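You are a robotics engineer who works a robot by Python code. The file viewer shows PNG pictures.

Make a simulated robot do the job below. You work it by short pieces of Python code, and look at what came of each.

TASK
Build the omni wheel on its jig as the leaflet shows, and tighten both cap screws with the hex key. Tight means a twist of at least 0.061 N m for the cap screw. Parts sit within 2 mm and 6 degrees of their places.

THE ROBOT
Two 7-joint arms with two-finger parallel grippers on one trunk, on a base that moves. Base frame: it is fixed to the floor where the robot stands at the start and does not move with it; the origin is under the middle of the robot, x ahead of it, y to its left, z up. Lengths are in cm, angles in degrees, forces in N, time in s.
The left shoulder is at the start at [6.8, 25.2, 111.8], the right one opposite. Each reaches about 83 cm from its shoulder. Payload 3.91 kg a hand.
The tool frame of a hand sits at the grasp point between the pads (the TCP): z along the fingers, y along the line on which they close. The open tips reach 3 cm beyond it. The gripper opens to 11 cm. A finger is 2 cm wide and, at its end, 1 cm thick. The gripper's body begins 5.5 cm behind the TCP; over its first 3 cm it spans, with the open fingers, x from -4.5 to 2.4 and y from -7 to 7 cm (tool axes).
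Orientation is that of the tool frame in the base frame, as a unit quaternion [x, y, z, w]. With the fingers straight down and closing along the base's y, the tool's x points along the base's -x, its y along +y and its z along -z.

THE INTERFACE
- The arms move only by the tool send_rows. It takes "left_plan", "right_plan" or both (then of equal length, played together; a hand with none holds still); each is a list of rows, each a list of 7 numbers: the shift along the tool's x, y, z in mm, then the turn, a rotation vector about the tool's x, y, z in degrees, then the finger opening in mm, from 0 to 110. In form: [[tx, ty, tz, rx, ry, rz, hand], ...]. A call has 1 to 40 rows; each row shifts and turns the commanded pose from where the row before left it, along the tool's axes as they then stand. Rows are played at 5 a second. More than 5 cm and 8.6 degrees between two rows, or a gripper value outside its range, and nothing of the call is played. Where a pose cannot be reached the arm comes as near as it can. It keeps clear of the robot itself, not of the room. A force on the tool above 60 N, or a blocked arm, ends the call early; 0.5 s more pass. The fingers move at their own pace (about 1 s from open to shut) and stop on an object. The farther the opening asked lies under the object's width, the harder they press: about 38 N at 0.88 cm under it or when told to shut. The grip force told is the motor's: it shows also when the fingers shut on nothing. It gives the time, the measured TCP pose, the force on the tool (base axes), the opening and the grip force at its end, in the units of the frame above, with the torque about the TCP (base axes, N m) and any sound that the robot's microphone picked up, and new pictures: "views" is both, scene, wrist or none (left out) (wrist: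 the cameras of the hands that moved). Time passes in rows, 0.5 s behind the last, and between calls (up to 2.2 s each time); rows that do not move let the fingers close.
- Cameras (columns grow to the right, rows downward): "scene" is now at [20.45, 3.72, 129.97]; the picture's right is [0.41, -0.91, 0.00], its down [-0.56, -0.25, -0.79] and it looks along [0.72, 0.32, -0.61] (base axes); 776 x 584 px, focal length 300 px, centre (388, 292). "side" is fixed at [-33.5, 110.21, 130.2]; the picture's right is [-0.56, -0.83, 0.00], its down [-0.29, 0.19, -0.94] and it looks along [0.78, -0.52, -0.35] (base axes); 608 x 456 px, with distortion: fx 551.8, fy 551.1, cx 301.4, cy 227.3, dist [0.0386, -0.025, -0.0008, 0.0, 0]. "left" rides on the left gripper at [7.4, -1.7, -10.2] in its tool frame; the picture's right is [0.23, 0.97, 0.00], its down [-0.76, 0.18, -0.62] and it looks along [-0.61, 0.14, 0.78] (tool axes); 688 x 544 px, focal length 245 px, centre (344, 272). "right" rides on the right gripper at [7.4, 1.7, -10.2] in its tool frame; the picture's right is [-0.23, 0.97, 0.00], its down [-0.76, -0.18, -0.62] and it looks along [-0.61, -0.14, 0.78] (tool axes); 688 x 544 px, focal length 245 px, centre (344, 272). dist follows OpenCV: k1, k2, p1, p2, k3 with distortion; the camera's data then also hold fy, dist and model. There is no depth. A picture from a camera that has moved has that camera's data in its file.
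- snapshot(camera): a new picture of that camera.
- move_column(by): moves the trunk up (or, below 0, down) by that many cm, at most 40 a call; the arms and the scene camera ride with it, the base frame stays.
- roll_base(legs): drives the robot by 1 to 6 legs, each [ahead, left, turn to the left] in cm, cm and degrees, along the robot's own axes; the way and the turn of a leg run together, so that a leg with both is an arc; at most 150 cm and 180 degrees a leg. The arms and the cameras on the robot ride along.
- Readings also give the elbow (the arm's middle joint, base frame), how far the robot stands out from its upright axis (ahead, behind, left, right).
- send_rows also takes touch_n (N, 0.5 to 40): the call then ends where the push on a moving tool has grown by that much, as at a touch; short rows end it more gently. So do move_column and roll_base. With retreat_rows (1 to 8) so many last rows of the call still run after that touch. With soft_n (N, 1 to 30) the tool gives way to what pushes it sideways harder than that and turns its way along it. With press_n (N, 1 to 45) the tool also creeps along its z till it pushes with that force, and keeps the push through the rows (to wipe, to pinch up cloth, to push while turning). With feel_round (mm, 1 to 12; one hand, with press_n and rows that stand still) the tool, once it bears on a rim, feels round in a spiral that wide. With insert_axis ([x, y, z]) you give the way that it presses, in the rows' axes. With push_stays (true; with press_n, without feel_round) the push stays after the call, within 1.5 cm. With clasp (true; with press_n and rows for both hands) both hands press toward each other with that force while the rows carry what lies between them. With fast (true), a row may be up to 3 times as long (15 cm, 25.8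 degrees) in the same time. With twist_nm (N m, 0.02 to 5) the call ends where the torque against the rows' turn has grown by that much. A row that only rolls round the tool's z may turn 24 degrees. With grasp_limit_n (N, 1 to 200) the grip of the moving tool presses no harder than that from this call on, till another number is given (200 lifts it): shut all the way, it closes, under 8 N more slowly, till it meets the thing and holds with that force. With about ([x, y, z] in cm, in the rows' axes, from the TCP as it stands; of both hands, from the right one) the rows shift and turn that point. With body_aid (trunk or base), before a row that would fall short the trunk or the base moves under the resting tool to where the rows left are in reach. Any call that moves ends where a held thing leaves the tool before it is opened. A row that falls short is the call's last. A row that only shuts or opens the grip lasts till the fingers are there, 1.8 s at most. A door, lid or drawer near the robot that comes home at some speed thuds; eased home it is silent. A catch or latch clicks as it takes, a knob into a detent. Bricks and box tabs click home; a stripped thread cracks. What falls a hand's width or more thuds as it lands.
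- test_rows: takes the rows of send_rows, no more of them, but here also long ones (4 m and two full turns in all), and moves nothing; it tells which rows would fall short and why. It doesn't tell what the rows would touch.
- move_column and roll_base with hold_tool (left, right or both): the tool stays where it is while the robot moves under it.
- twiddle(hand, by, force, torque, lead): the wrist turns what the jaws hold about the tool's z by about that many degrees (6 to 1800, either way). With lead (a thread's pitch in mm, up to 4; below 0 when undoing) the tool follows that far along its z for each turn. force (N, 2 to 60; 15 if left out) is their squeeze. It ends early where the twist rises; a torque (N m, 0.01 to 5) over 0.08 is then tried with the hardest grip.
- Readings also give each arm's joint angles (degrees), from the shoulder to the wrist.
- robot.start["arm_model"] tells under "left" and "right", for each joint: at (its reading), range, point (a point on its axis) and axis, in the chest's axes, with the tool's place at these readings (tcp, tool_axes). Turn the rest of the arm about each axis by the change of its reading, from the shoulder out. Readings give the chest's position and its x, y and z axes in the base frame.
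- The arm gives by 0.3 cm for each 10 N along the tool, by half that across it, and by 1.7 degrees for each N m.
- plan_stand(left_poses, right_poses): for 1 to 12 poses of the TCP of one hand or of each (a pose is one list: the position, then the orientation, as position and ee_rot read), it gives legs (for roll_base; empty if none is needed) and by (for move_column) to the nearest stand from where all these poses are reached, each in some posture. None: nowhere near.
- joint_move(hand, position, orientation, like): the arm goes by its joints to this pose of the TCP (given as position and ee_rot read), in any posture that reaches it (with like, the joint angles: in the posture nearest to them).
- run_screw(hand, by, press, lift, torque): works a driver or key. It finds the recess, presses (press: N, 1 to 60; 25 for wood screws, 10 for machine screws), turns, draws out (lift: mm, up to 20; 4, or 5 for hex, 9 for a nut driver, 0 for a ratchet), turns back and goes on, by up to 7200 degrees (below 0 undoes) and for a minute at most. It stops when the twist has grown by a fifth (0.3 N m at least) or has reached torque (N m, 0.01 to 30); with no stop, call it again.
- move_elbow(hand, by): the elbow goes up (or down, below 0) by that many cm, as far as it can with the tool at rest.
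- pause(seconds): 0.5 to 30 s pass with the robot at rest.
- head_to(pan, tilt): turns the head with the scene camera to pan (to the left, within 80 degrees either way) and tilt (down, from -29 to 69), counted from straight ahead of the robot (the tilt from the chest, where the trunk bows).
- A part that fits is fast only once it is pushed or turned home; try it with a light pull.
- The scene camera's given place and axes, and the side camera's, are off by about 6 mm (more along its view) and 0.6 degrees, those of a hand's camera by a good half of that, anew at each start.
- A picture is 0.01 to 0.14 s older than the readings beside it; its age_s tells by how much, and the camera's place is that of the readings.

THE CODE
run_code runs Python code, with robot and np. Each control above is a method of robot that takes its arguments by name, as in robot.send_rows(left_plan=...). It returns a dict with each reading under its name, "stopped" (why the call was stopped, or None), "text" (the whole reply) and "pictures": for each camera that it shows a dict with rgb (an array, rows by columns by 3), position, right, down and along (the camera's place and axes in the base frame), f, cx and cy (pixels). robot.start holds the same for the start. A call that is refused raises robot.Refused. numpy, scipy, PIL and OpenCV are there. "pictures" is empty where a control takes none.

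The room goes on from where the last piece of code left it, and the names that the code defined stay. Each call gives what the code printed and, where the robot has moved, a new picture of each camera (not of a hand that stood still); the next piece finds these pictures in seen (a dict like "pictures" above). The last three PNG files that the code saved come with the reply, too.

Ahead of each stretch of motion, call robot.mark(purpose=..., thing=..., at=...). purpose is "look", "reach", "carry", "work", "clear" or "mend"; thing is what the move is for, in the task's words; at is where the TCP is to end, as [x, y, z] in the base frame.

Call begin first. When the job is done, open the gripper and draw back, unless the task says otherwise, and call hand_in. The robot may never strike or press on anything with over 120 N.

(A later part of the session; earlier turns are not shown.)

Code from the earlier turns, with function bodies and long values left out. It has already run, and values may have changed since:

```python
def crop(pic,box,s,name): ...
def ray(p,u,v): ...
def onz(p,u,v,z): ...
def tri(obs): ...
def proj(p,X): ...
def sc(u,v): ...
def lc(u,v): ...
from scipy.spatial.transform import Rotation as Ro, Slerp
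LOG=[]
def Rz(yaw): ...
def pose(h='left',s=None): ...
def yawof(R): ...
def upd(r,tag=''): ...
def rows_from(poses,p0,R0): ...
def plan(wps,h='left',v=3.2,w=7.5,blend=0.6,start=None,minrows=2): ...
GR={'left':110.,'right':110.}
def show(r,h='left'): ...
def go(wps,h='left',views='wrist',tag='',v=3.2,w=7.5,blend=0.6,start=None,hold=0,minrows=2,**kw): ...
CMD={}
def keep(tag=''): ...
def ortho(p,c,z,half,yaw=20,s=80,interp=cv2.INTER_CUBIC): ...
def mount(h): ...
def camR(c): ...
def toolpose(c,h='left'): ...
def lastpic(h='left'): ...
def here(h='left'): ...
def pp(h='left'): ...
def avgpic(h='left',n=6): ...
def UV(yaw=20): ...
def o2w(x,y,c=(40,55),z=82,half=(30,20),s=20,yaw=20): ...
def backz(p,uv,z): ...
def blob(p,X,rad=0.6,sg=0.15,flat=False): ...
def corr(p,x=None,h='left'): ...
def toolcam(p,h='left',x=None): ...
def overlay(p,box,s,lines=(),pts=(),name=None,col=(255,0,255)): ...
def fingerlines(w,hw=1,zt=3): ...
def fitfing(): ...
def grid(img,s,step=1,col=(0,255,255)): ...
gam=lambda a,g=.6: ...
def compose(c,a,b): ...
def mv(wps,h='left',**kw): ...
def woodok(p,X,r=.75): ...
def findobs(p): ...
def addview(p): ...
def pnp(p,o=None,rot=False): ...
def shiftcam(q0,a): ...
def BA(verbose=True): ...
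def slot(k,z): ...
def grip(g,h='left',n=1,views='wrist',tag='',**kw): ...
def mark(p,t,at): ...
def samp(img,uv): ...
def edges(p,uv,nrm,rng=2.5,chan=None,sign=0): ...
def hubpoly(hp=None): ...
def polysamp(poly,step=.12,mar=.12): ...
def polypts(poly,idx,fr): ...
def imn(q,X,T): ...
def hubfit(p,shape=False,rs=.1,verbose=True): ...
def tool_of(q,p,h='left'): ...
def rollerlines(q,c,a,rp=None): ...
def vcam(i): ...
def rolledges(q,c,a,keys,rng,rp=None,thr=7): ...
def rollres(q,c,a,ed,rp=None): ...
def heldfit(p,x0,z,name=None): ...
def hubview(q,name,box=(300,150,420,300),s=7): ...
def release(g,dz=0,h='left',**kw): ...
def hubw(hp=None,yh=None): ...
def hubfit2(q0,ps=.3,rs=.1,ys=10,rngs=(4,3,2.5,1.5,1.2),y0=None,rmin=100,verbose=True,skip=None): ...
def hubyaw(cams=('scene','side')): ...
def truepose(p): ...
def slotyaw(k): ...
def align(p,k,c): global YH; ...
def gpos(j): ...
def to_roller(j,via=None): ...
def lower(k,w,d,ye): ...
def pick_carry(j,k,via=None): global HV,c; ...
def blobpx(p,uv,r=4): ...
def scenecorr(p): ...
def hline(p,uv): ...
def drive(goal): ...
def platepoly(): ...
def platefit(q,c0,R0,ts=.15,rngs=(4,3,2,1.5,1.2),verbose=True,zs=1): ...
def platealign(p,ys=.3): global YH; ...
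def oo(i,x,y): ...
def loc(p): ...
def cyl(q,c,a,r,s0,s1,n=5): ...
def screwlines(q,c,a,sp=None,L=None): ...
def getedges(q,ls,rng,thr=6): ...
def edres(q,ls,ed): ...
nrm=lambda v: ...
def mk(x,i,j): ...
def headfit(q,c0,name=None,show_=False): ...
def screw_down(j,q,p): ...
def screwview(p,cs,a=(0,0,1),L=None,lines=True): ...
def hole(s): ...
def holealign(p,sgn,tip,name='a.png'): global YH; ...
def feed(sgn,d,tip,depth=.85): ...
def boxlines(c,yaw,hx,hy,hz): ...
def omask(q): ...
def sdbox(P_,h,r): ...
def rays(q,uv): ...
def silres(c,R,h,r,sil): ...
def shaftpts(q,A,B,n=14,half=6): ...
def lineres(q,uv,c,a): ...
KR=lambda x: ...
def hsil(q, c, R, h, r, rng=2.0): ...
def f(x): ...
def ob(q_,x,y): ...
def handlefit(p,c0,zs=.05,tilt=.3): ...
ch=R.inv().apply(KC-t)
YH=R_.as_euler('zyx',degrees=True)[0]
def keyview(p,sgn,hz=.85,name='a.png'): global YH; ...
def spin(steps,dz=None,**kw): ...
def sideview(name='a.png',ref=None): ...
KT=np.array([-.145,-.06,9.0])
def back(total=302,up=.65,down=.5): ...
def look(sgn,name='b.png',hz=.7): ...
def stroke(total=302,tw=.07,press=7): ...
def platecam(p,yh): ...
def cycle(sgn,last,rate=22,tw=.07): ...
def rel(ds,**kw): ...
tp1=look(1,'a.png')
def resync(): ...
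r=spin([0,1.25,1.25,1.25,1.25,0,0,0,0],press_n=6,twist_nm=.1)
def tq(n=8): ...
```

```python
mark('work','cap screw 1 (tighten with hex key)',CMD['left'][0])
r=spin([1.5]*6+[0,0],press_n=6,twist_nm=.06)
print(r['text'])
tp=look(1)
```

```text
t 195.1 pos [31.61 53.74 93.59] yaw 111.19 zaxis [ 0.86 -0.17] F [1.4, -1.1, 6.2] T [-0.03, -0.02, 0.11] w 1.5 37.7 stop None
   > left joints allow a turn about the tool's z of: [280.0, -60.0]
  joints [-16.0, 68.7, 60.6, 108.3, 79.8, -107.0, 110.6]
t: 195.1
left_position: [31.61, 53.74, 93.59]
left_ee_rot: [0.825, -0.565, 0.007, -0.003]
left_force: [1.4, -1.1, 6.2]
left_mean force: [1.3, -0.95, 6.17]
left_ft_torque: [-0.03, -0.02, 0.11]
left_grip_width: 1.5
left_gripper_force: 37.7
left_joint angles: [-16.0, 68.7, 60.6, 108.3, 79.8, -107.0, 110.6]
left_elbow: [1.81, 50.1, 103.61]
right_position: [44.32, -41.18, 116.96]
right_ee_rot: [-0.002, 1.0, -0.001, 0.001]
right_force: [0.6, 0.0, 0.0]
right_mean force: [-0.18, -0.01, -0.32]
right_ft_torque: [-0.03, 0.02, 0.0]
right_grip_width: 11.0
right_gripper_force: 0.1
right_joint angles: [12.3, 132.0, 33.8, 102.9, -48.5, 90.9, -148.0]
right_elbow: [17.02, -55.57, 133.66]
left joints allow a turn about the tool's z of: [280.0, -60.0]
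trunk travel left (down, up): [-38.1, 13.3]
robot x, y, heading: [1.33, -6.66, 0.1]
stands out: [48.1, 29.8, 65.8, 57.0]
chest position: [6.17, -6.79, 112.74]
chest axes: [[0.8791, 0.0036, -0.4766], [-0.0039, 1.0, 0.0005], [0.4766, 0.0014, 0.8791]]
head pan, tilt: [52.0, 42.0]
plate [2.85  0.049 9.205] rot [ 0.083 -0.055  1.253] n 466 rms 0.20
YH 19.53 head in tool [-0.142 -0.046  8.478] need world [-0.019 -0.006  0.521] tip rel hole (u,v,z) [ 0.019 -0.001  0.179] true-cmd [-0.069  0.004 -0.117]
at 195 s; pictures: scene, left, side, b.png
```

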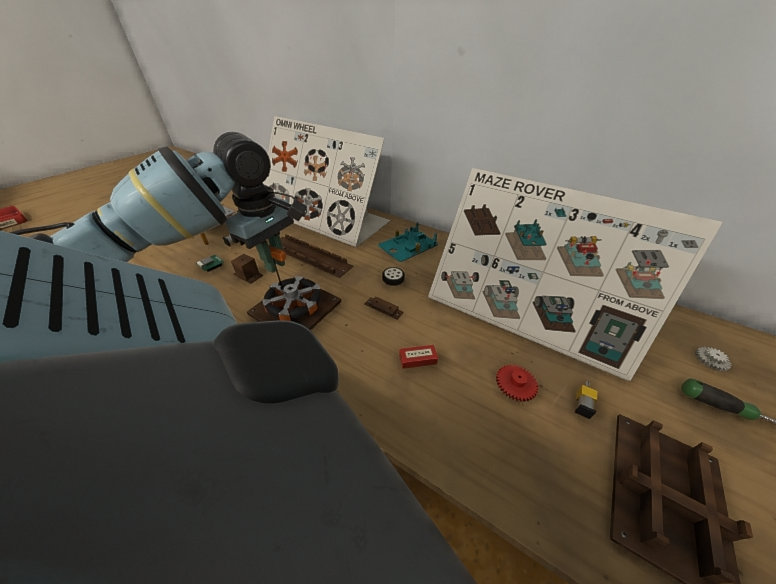

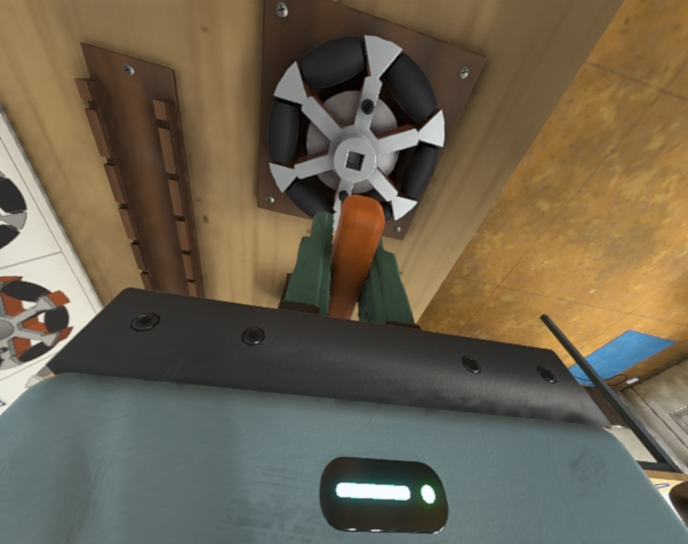

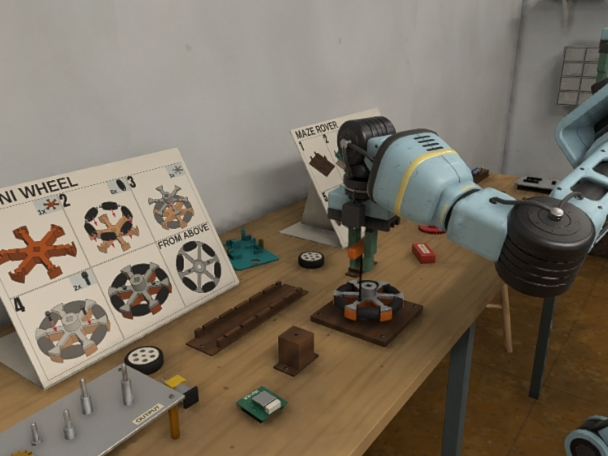

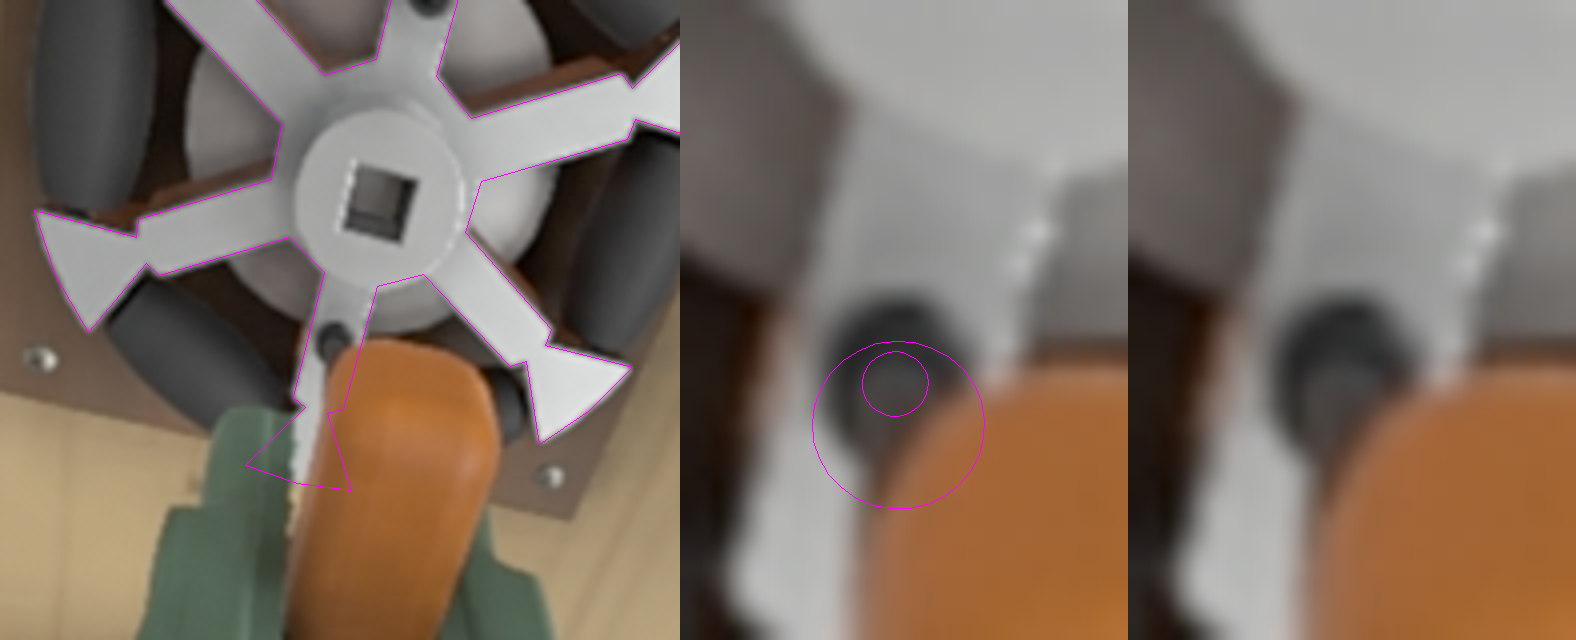

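```python
def tq(n=3):
    T=[]
    for _ in range(n):
        r=upd(robot.pause(seconds=.5));T.append(r['left_ft_torque']);print(r['t'],r['left_ft_torque'],r['left_force'],r.get('left_mean force'))
    print('mean',np.mean(T,0));return np.mean(T,0)
tq(2)
# free-air bias of Tz while holding the key
print([(e['st']['t'],e['st']['left_ft_torque'][2],e['st']['left_force'][2]) for e in LOG if e['cam']=='left'][-60:])
```

```text
195.7 [-0.03, -0.07, 0.12] [1.8, -1.4, 6.7] [1.47, -1.1, 6.03]
196.2 [-0.03, -0.03, 0.11] [1.1, -0.5, 4.7] [1.43, -0.71, 6.16]
mean [-0.03  -0.05   0.115]
[(48.8, 0.0, -0.1), (49.3, 0.02, 0.1), (53.0, -0.01, 0.1), (53.9, -0.01, 0.0), (57.4, 0.01, -0.7), (58.8, 0.04, -0.9), (59.5, 0.02, 0.1), (59.5, 0.02, 0.1), (63.5, 0.02, 0.1), (66.3, -0.02, -0.2), (68.8, 0.06, 0.3), (70.0, -0.02, 1.0), (71.0, 0.0, 0.1), (73.8, -0.01, -0.8), (78.6, 0.02, 0.3), (80.3, 0.01, -0.8), (82.1, 0.0, 5.0), (83.2, 0.0, 12.6), (84.2, -0.01, 0.8), (87.8, 0.01, -0.3), (88.9, -0.03, 0.0), (89.9, -0.02, 0.7), (91.4, -0.02, -0.4), (94.1, 0.01, 0.3), (95.0, 0.0, -0.4), (95.5, 0.02, 0.0), (97.7, 0.03, -0.8), (98.4, -0.01, -0.4), (101.8, 0.02, 0.2), (103.1, -0.01, 0.0), (106.0, -0.01, -0.3), (108.3, 0.0, 0.3), (109.2, -0.03, 0.0), (112.0, -0.02, -0.2), (113.5, 0.0, 0.3), (114.2, -0.01, 0.4), (116.4, -0.04, -1.1), (118.2, -0.01, -1.2), (119.2, -0.05, 0.5), (121.1, 0.01, -0.5), (123.2, 0.02, 5.3), (126.4, -0.01, 7.1), (130.2, 0.01, 3.3), (134.6, -0.01, 6.0), (135.5, 0.0, -0.5), (139.0, 0.03, -0.6), (143.4, -0.01, 5.5), (147.2, 0.01, 1.1), (151.5, 0.0, 5.3), (155.4, 0.0, 1.9), (159.7, 0.0, 6.3), (163.7, 0.05, 0.3), (171.2, 0.01, 7.4), (175.0, 0.0, 1.1), (182.5, 0.02, 5.9), (186.3, 0.02, 7.0), (187.5, 0.0, 0.1), (189.3, 0.0, -1.0), (192.1, 0.06, 6.7), (195.1, 0.11, 6.2)]
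at 196 s; pictures: scene, side
```

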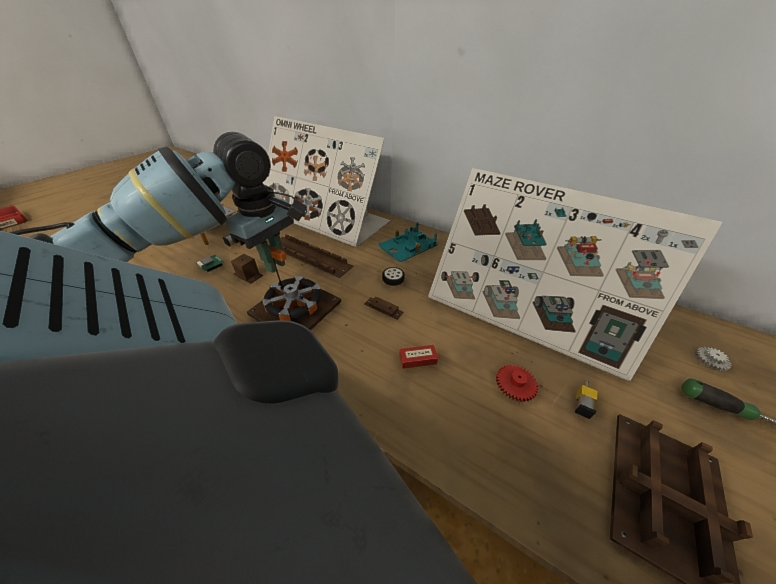

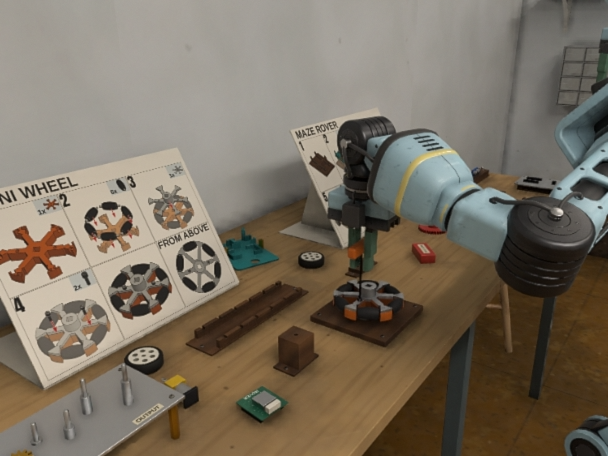

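```python
for e in LOG:
    if e['cam']=='left' and e['st']['t']>111:
        s=e['st'];R=Ro.from_quat(s['left_ee_rot']);t,Rc=toolpose(e['pic'])
        print(s['t'],e['tag'],s['left_position'],'yaw %.1f'%yawof(R),np.round(R.apply([0,0,1])*57.3,2)[:2],'cam',t,np.round(Rc.apply([0,0,1])*57.3,2)[:2],s['left_force'],s['left_joint angles'][5:])
print(CMD['left'][0],yawof(CMD['left'][1]),CMD['left'][1].apply([0,0,1])*57.3,hole(1),hole(-1))
```

```text
112.0 kh [28.17, 69.53, 95.35] yaw 125.5 [ 0.15 -0.21] cam [28.281 69.43  95.342] [ 0.01 -0.2 ] [-0.7, -1.2, -0.2] [-106.3, 93.6]
113.5 kg [28.22, 69.34, 89.43] yaw 124.9 [-0.   -0.26] cam [28.286 69.235 89.307] [ 0.2  -0.15] [-0.3, 0.7, 0.3] [-96.5, 93.9]
114.2 kc [28.33, 69.36, 89.36] yaw 124.9 [-0.   -0.26] cam [28.09  69.319 89.324] [ 0.08 -0.1 ] [0.2, 0.0, 0.4] [-96.6, 93.9]
116.4 kl [29.5, 64.14, 97.2] yaw 132.1 [ 0.52 -0.23] cam [29.435 63.854 97.208] [ 0.39 -0.27] [-0.5, 0.3, -1.1] [-110.8, 111.4]
118.2 kv [31.66, 53.67, 95.0] yaw 150.0 [ 0.05 -0.25] cam [31.662 53.513 94.862] [ 0.11 -0.38] [0.1, 0.2, -1.2] [-107.5, 150.1]
119.2 k1 [31.72, 53.77, 94.39] yaw 149.9 [ 0.05 -0.25] cam [31.866 53.698 94.315] [ 0.16 -0.39] [0.1, -0.3, 0.5] [-106.6, 149.8]
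121.1 k2 [31.66, 53.59, 93.98] yaw 149.9 [ 0.05 -0.25] cam [31.685 53.73  94.039] [ 0.15 -0.31] [0.1, 0.1, -0.5] [-106.2, 149.7]
123.2 spin [31.43, 53.63, 94.1] yaw 78.1 [ 0.22 -0.27] cam [31.683 53.611 93.968] [ 0.1  -0.32] [-0.9, -1.6, 5.3] [-106.3, 78.0]
126.4 spin [31.74, 53.8, 94.06] yaw -149.6 [ 0.17 -0.19] cam [31.748 53.858 93.949] [0.18 0.04] [-1.0, 0.7, 7.1] [-105.3, -150.2]
130.2 spin [31.57, 53.79, 94.14] yaw 152.1 [ 0.14 -0.39] cam [31.693 53.744 94.025] [ 0.17 -0.38] [-0.6, 0.1, 3.3] [-106.6, 151.6]
134.6 spin [31.74, 53.89, 94.13] yaw -149.9 [0.22 0.06] cam [31.756 53.833 93.926] [0.29 0.06] [-0.5, -1.2, 6.0] [-105.5, -150.1]
135.5 spin [31.73, 53.77, 94.6] yaw -150.0 [0.3 0.2] cam [31.688 53.712 94.472] [0.27 0.14] [-0.1, -0.4, -0.5] [-106.4, -150.1]
139.0 spin [31.75, 53.78, 94.15] yaw 152.0 [0.25 0.06] cam [31.821 53.738 94.017] [ 0.17 -0.05] [0.5, -1.0, -0.6] [-106.9, 151.7]
143.4 spin [31.81, 53.86, 93.95] yaw -150.1 [ 0.14 -0.08] cam [31.833 53.816 93.928] [0.2  0.02] [-0.7, -0.8, 5.5] [-105.4, -150.5]
147.2 spin [31.77, 53.7, 94.01] yaw 151.9 [ 0.17 -0.28] cam [31.771 53.608 93.96 ] [ 0.3  -0.35] [0.8, -0.3, 1.1] [-107.1, 151.3]
151.5 spin [31.73, 53.87, 93.89] yaw -149.7 [ 0.31 -0.27] cam [31.69  53.849 93.906] [ 0.41 -0.07] [0.7, 0.5, 5.3] [-105.4, -150.4]
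155.4 spin [31.81, 53.72, 93.92] yaw 151.8 [ 0.36 -0.45] cam [31.728 53.608 93.916] [ 0.37 -0.49] [1.4, -0.6, 1.9] [-107.2, 151.1]
159.7 spin [31.71, 53.85, 93.84] yaw -150.1 [0.22 0.06] cam [31.782 53.729 93.773] [ 0.18 -0.01] [-0.4, 1.1, 6.3] [-105.4, -150.6]
163.7 spin [31.71, 53.71, 93.84] yaw 151.9 [ 0.22 -0.06] cam [31.675 53.552 93.743] [ 0.26 -0.12] [0.5, -0.3, 0.3] [-106.7, 151.5]
171.2 spin [31.83, 53.91, 93.72] yaw -150.1 [-0.06  0.22] cam [31.775 53.787 93.628] [0.   0.13] [0.1, -0.3, 7.4] [-105.2, -150.4]
175.0 spin [31.74, 53.66, 93.83] yaw 152.0 [ 0.31 -0.19] cam [31.76  53.676 93.635] [ 0.39 -0.16] [1.5, -0.5, 1.1] [-107.0, 151.6]
182.5 spin [31.71, 53.92, 93.73] yaw -150.0 [ 0.53 -0.21] cam [31.658 53.826 93.549] [ 0.44 -0.01] [1.8, -0.8, 5.9] [-105.3, -150.6]
186.3 spin [31.71, 53.68, 93.98] yaw 152.1 [0.25 0.06] cam [31.653 53.675 93.933] [ 0.18 -0.11] [-0.7, 1.4, 7.0] [-107.7, 151.4]
187.5 rel [31.63, 53.73, 93.79] yaw 151.9 [ 0.33 -0.08] cam [31.761 53.632 93.678] [ 0.29 -0.13] [0.0, -0.4, 0.1] [-107.3, 151.4]
189.3 spin [31.61, 53.72, 93.59] yaw 125.2 [ 0.51 -0.26] cam [31.803 53.59  93.709] [ 0.42 -0.11] [-0.5, 0.5, -1.0] [-107.3, 124.6]
192.1 spin [31.61, 53.75, 93.59] yaw 120.1 [ 0.75 -0.3 ] cam [31.682 53.544 93.717] [ 0.55 -0.35] [0.0, -1.0, 6.7] [-107.1, 119.4]
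195.1 spin [31.61, 53.74, 93.59] yaw 111.2 [ 0.86 -0.17] cam [31.667 53.488 93.582] [ 0.76 -0.2 ] [1.4, -1.1, 6.2] [-107.0, 110.6]
[31.764 53.579 93.709] 110.9998779325383 [  0.416  -0.112 -57.298] [31.799 53.703 84.41 ] [33.805 48.048 84.41 ]
at 196 s; pictures: none, as the robot has not moved
```

```python
p,R=CMD['left']
zc=np.array([.55,-.2,-57.3]);zc/=np.linalg.norm(zc);z0=R.apply([0,0,1])
R=Ro.from_rotvec(np.cross(z0,zc))*R
CMD['left']=(np.array([31.72,53.66,93.3]),R)
tgt=hole(-1)+[0,0,.89+.45]-Rz(150).apply(KT)+[.11,.08,0];print(tgt)
mark('reach','cap screw 2 (hex key to its socket)',tgt)
r=spin([-2,0,0],[-.15,-.45,-.8])
tp=look(1)
```

```text
[34.01  48.004 94.75 ]
t 197.1 pos [31.85 53.65 94.65] yaw 112.84 zaxis [ 0.57 -0.38] F [1.6, -1.5, -3.9] T [-0.09, -0.13, 0.02] w 1.5 37.9 stop None
   > left joints allow a turn about the tool's z of: [280.0, -60.0]
  joints [-19.7, 70.2, 64.2, 108.0, 81.9, -106.9, 112.7]
plate [2.831 0.131 9.292] rot [ 0.404 -0.57   0.142] n 482 rms 0.20
YH 19.39 head in tool [-0.148 -0.045  8.528] need world [-0.021  0.001  0.472] tip rel hole (u,v,z) [ 0.016 -0.013  0.228] true-cmd [ 0.015 -0.058 -1.03 ]
at 197 s; pictures: scene, left, side, b.png
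```

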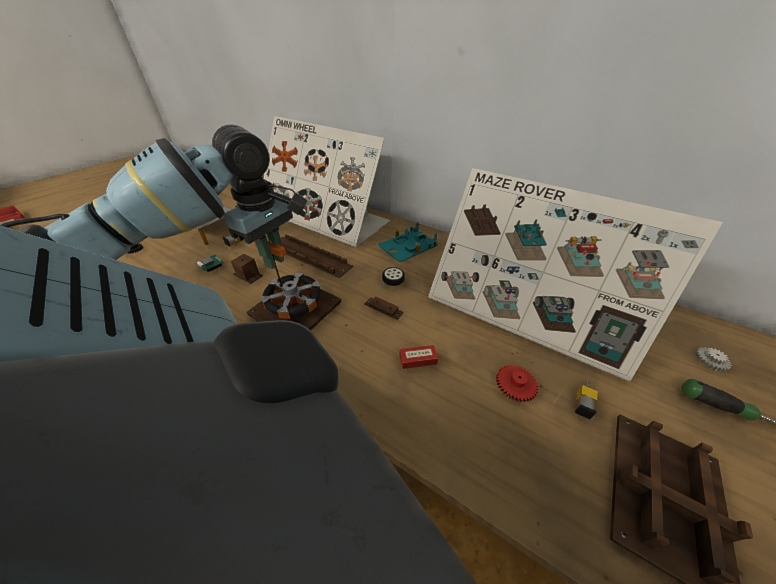

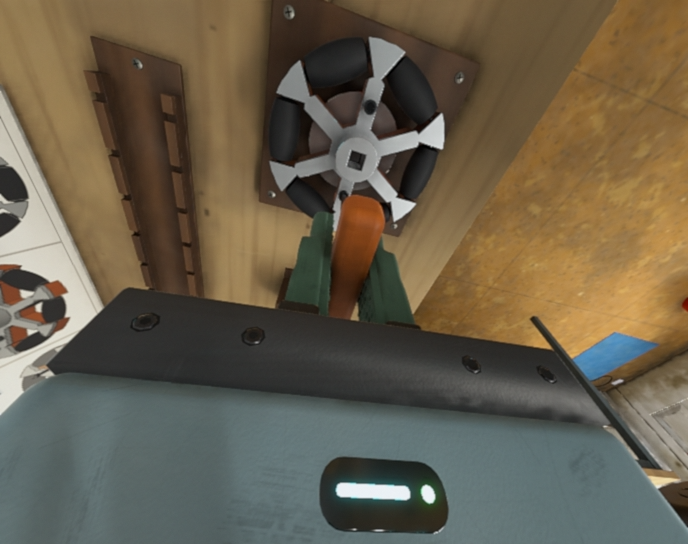

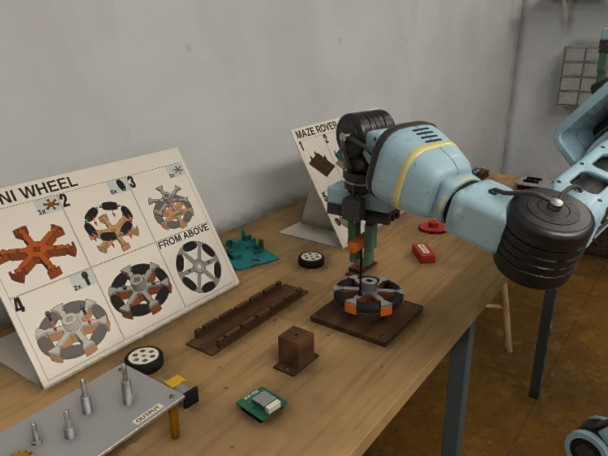

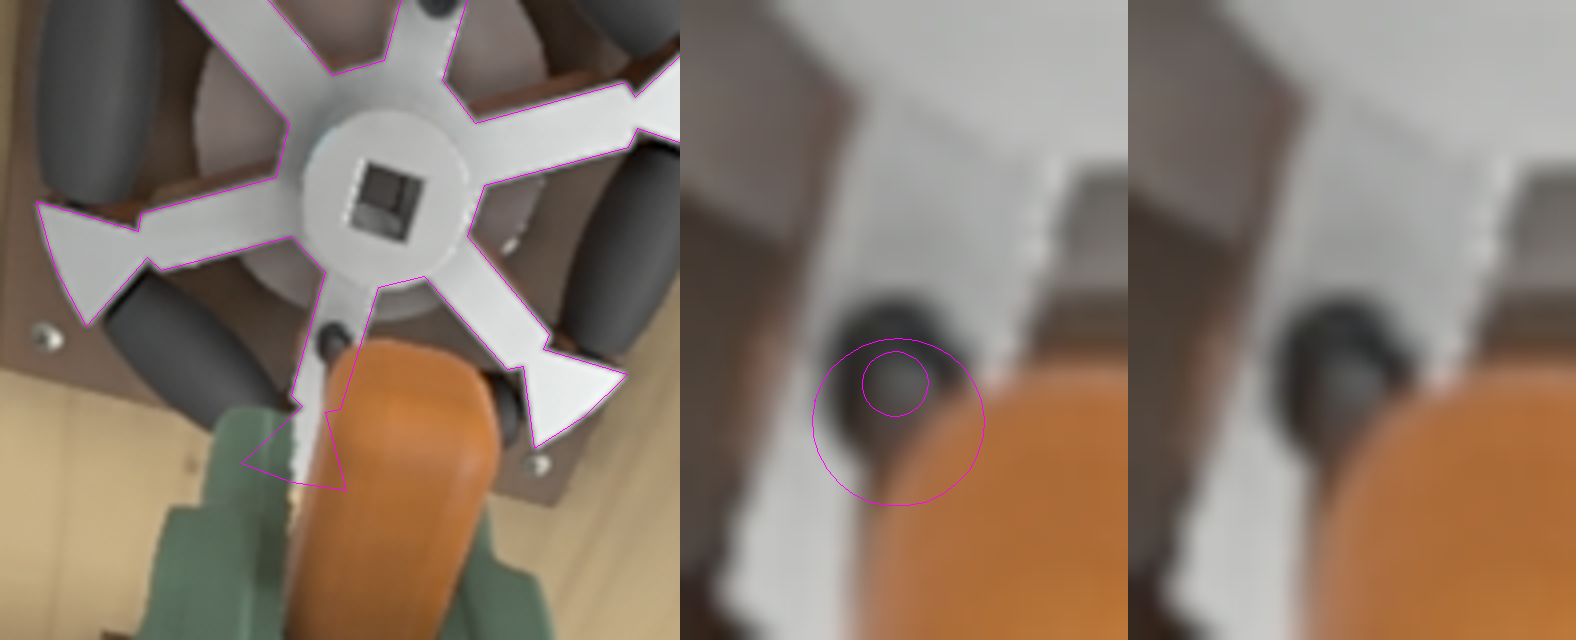

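```python
mark('mend','omni wheel (set it back down on its jig)',CMD['left'][0]+[0,0,-1.2])
r=spin([0,0,0,-1.5,0,0],[.3,.4,.35,.15,0,0])
print(r.get('left_mean force'))
tp=look(1)
```

```text
t 198.4 pos [31.67 53.68 93.81] yaw 114.34 zaxis [-0.03 -0.25] F [0.6, 0.8, 2.9] T [-0.04, -0.02, -0.01] w 1.5 37.5 stop None
   > left joints allow a turn about the tool's z of: [280.0, -60.0]
  joints [-19.9, 70.0, 62.6, 107.9, 81.1, -105.6, 114.2]
[0.36, -0.43, 2.18]
plate [2.844 0.176 9.206] rot [-0.004 -0.005 -0.752] n 479 rms 0.20
YH 20.15 head in tool [-0.145 -0.046  8.494] need world [-0.014 -0.004  0.506] tip rel hole (u,v,z) [ 0.014 -0.001  0.194] true-cmd [ 0.052 -0.088  0.105]
at 198 s; pictures: scene, left, side, b.png
```

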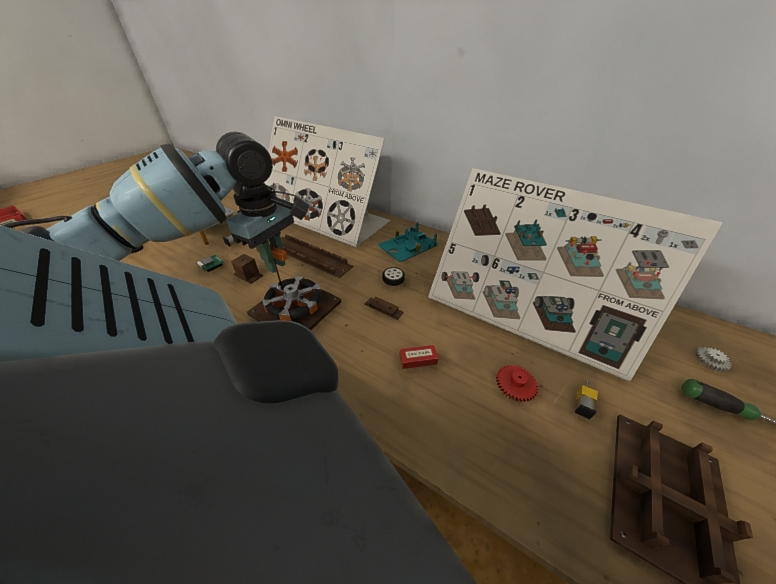

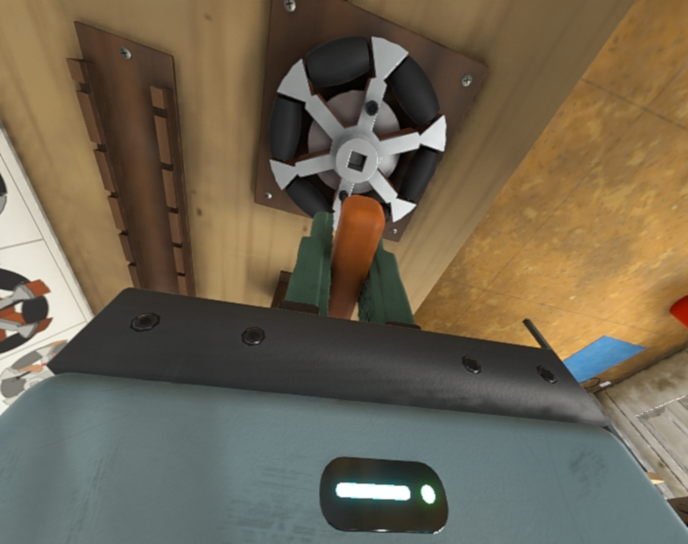

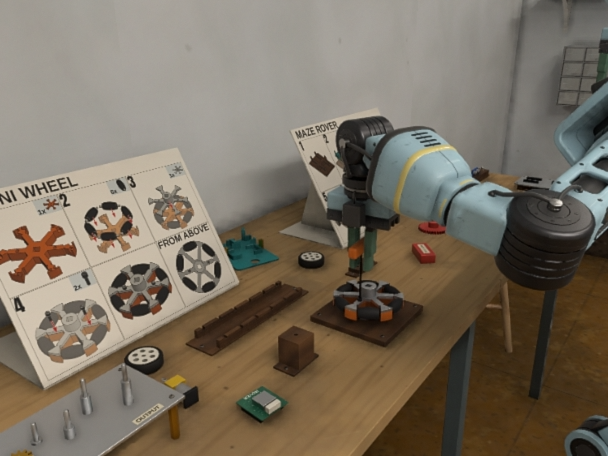

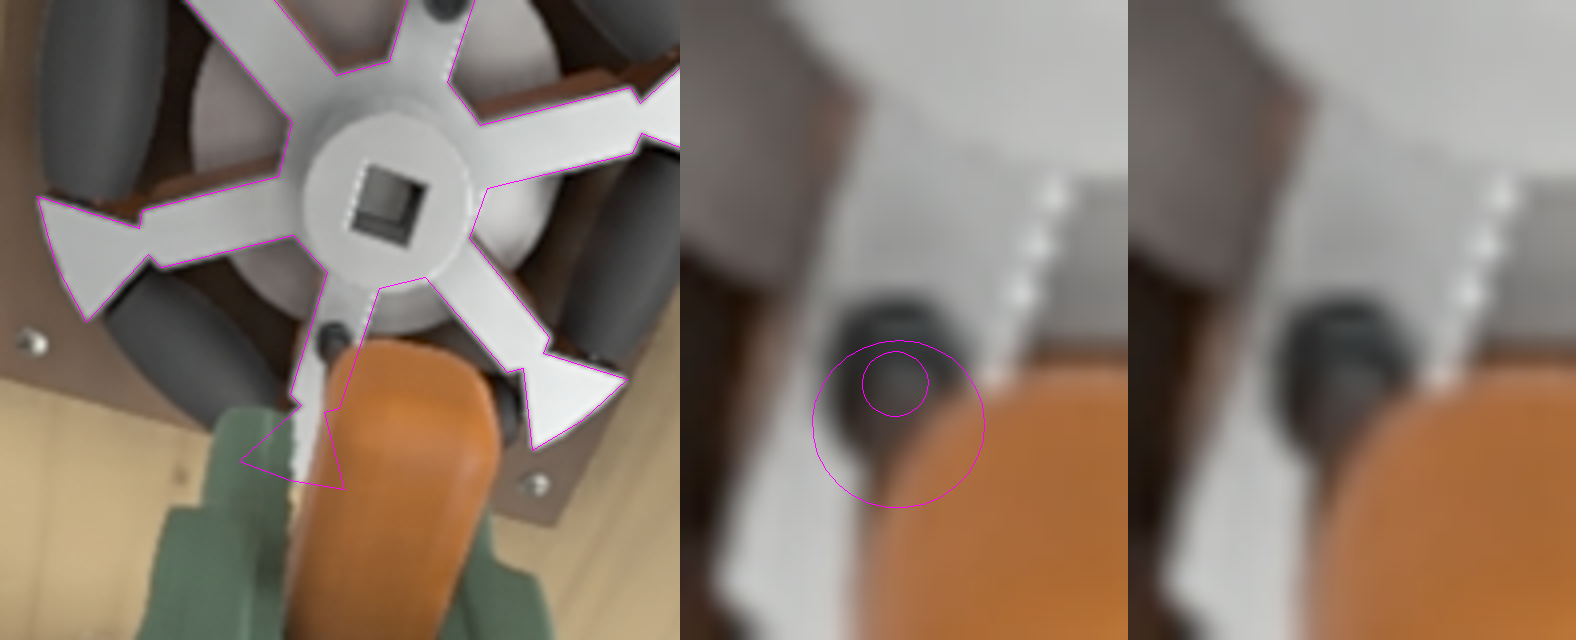

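```python
mark('clear','cap screw 1 (draw the hex key out)',CMD['left'][0]+[0,0,.7])
r=spin([-1.5,0,0,0,0,0],[0,-.15,-.25,-.3,0,0])
print(r.get('left_mean force'))
tp=look(1)
```

```text
t 199.7 pos [31.81 53.63 94.36] yaw 115.83 zaxis [-0.02 -0.26] F [-1.0, -0.4, 0.5] T [-0.02, 0.0, 0.01] w 1.5 37.8 stop None
   > left joints allow a turn about the tool's z of: [280.0, -50.0]
  joints [-19.4, 70.2, 63.3, 107.9, 81.4, -106.7, 115.8]
[0.14, 0.22, -0.27]
plate [2.848 0.243 9.834] rot [ 0.07  -0.08   0.012] n 479 rms 0.21
YH 20.13 head in tool [-0.134 -0.053  9.122] need world [-0.001 -0.013 -0.122] tip rel hole (u,v,z) [0.006 0.012 0.822] true-cmd [ 0.04  -0.099  0.037]
at 200 s; pictures: scene, left, side, b.png
```

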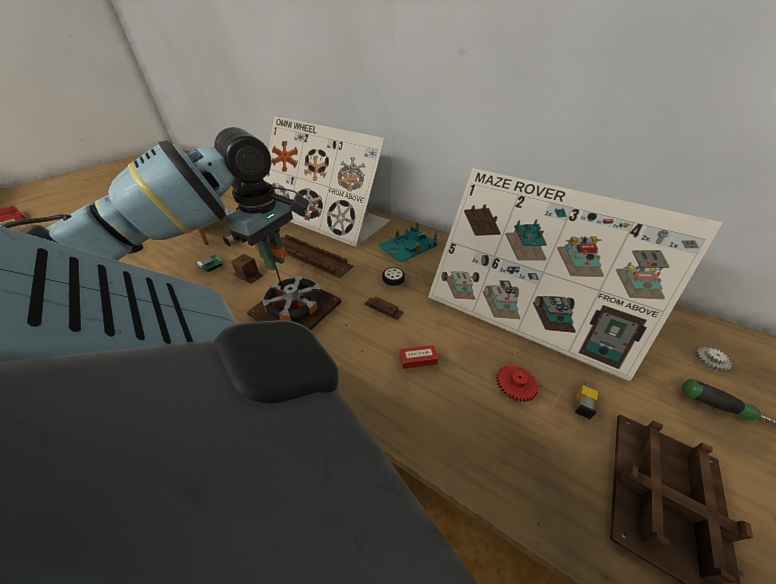

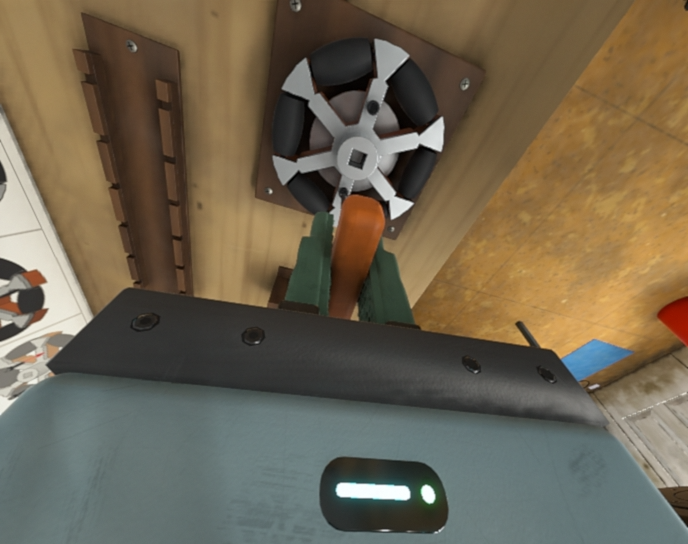

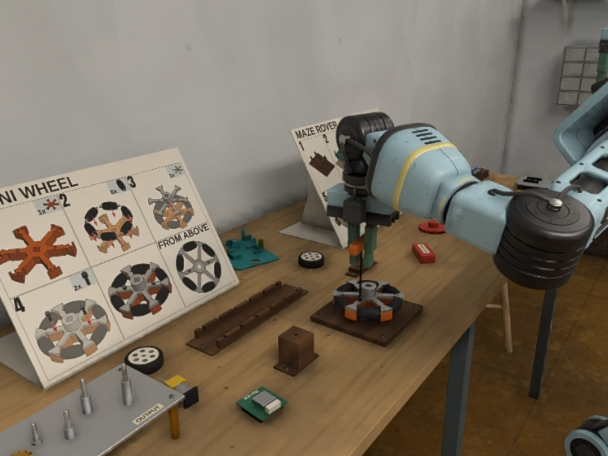

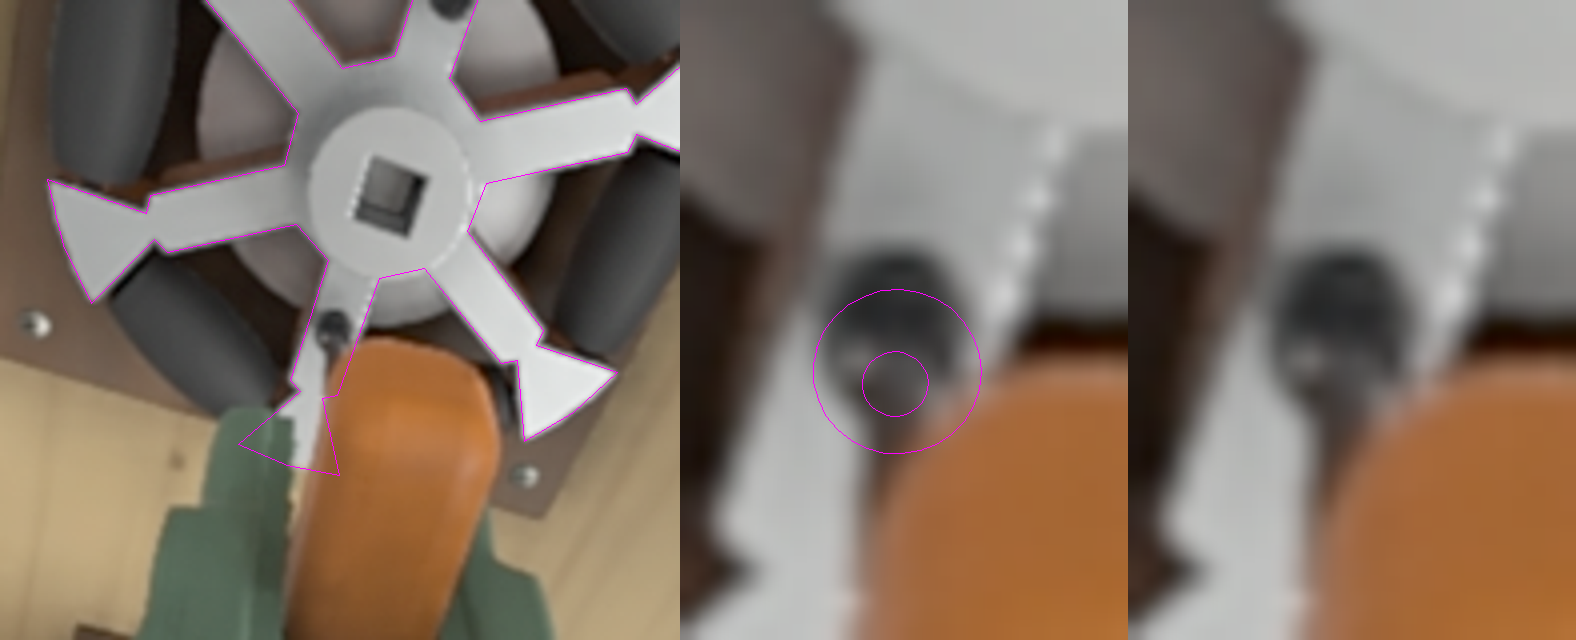

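```python
p,R=CMD['left']
# command orientation as measured in free air (level within 0.3 deg)
CMD['left']=(p+[.1,-.03,0],Rz(yawof(R)))
p=CMD['left'][0]
tgt=hole(-1)+[0,0,.89+.45]-Rz(150).apply(KT)+[.08,.08,0];print(p,tgt)
mark('reach','cap screw 2 (hex key to its socket)',tgt)
r=mv([(np.r_[p[:2],96.7],122,0),(np.r_[tgt[:2],96.7],145,0),(tgt,150,0)],v=1.6,blend=.8,tag='k2v')
tp=look(-1,hz=.89);sd=sideview()
```

```text
[31.825 53.636 94.2  ] [34.01  48.015 94.75 ]
t 202.0 pos [33.86 47.93 94.84] yaw 149.87 zaxis [ 0.05 -0.25] F [0.1, 0.5, 0.1] T [0.01, 0.0, -0.02] w 1.5 37.9 stop None
   > left joints allow a turn about the tool's z of: [330.0, -10.0]
  cam-based [34.009 47.854 94.883] yaw 149.77 tilt [ 0.07 -0.21]
  err [-0.002 -0.161  0.133] [-0.207 -0.075 -0.228]
plate [-2.563 -2.039 10.375] rot [-0.092 -0.012 -0.077] n 345 rms 0.17
YH 20.21 head in tool [-0.248 -0.128  9.494] need world [-0.054  0.108 -0.495] tip rel hole (u,v,z) [ 0.012 -0.121  1.385] true-cmd [-0.034 -0.154  0.048]
at 202 s; pictures: scene, left, side, b.png, a.png
```

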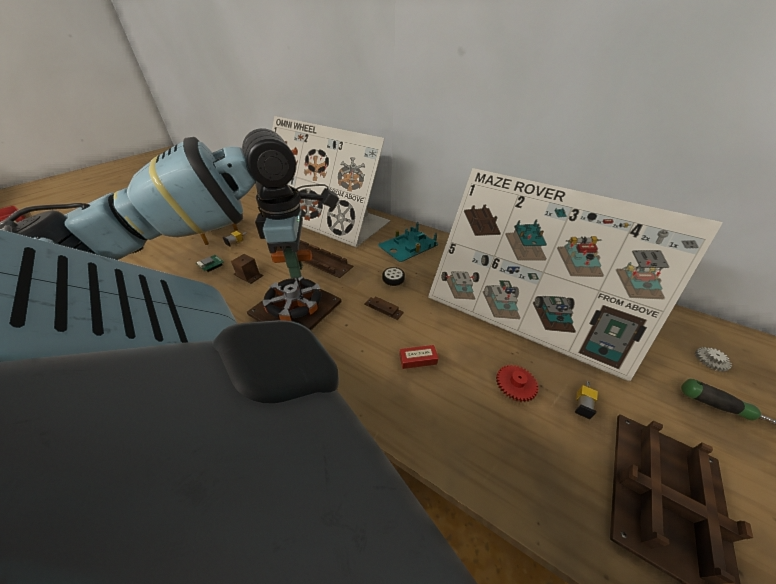

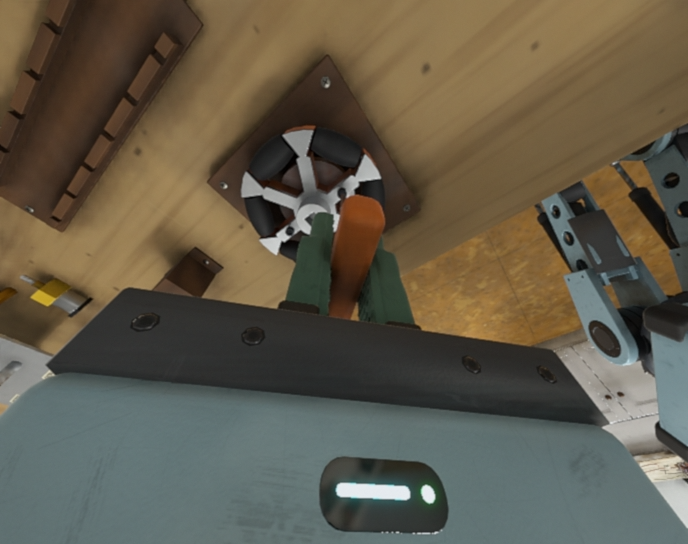

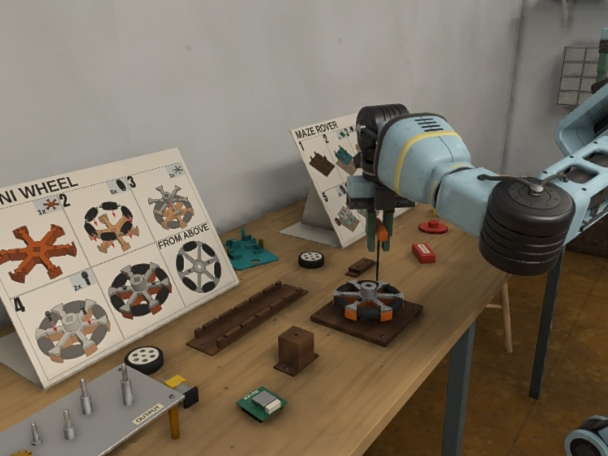

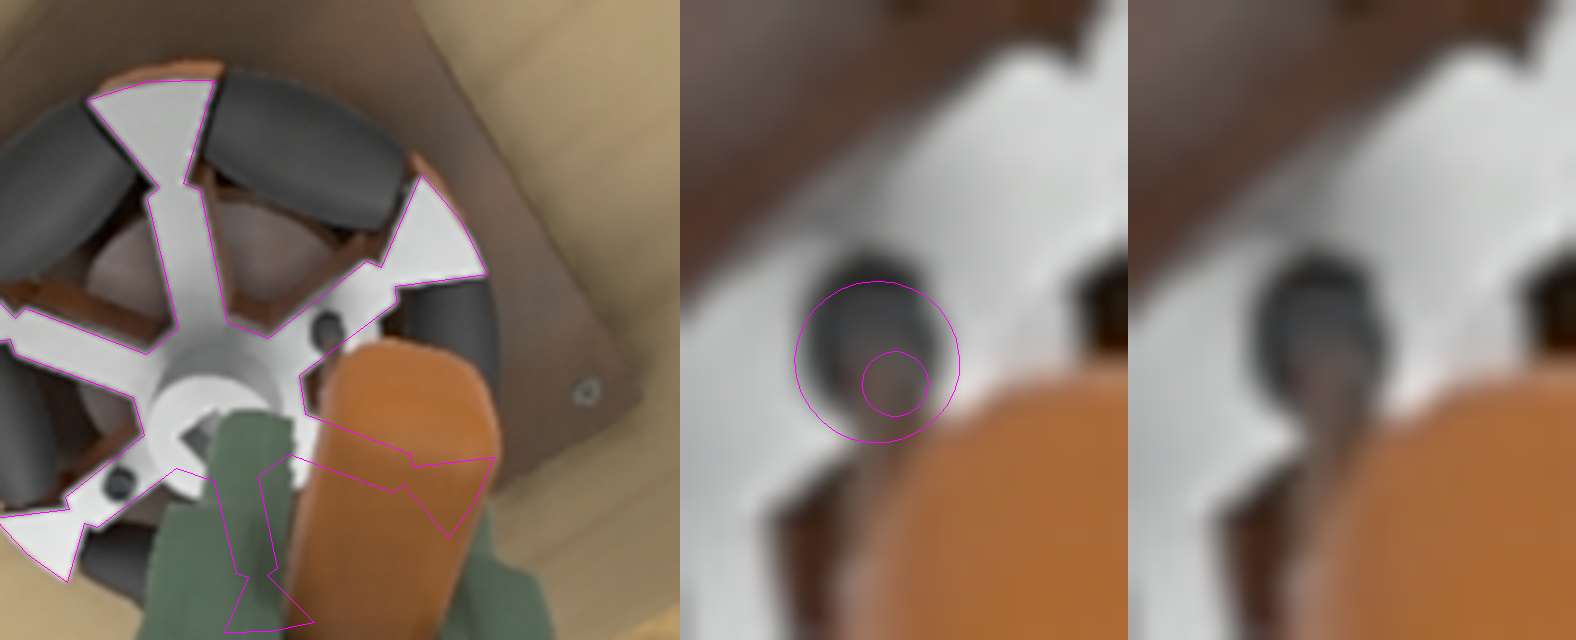

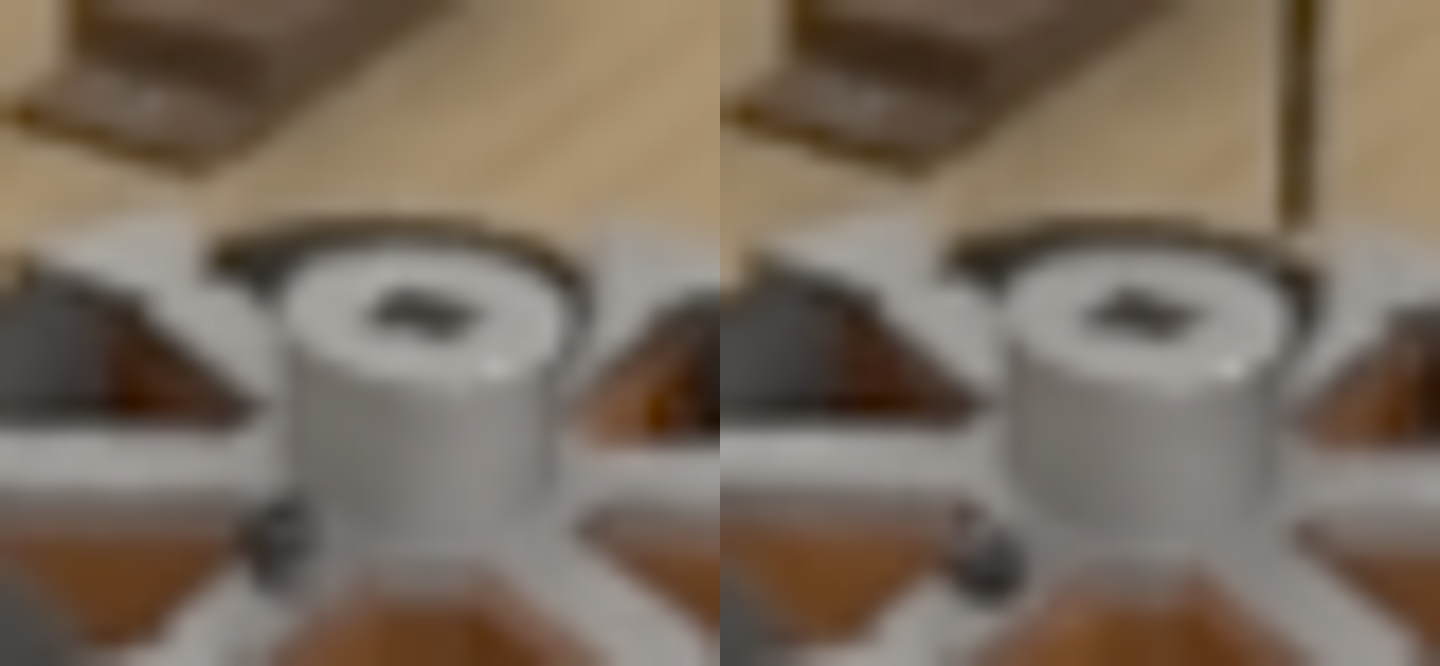

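```python
r=rel([[-.04,.08,-.2],[-.014,.035,-.2]])
tp=look(-1,hz=.85)
print(robot.test_rows(left_plan=[[0,0,6,0,0,0,0]]+[[0,0,0,0,0,21.6,0]]*14)['text'])
```

```text
t 202.7 pos [33.71 48.16 94.59] yaw 149.87 zaxis [ 0.02 -0.36] F [0.4, -0.3, -0.7] T [-0.01, -0.01, 0.01] w 1.5 38.0 stop None
   > left joints allow a turn about the tool's z of: [330.0, -10.0]
plate [-2.386 -1.946  9.98 ] rot [-0.077  0.092  0.037] n 347 rms 0.18
YH 20.17 head in tool [-0.07  -0.034  9.14 ] need world [ 0.053 -0.061 -0.14 ] tip rel hole (u,v,z) [-0.029  0.075  0.99 ] true-cmd [-0.107 -0.089  0.057]
every row is in reach
at 203 s; pictures: scene, left, side, b.png
```

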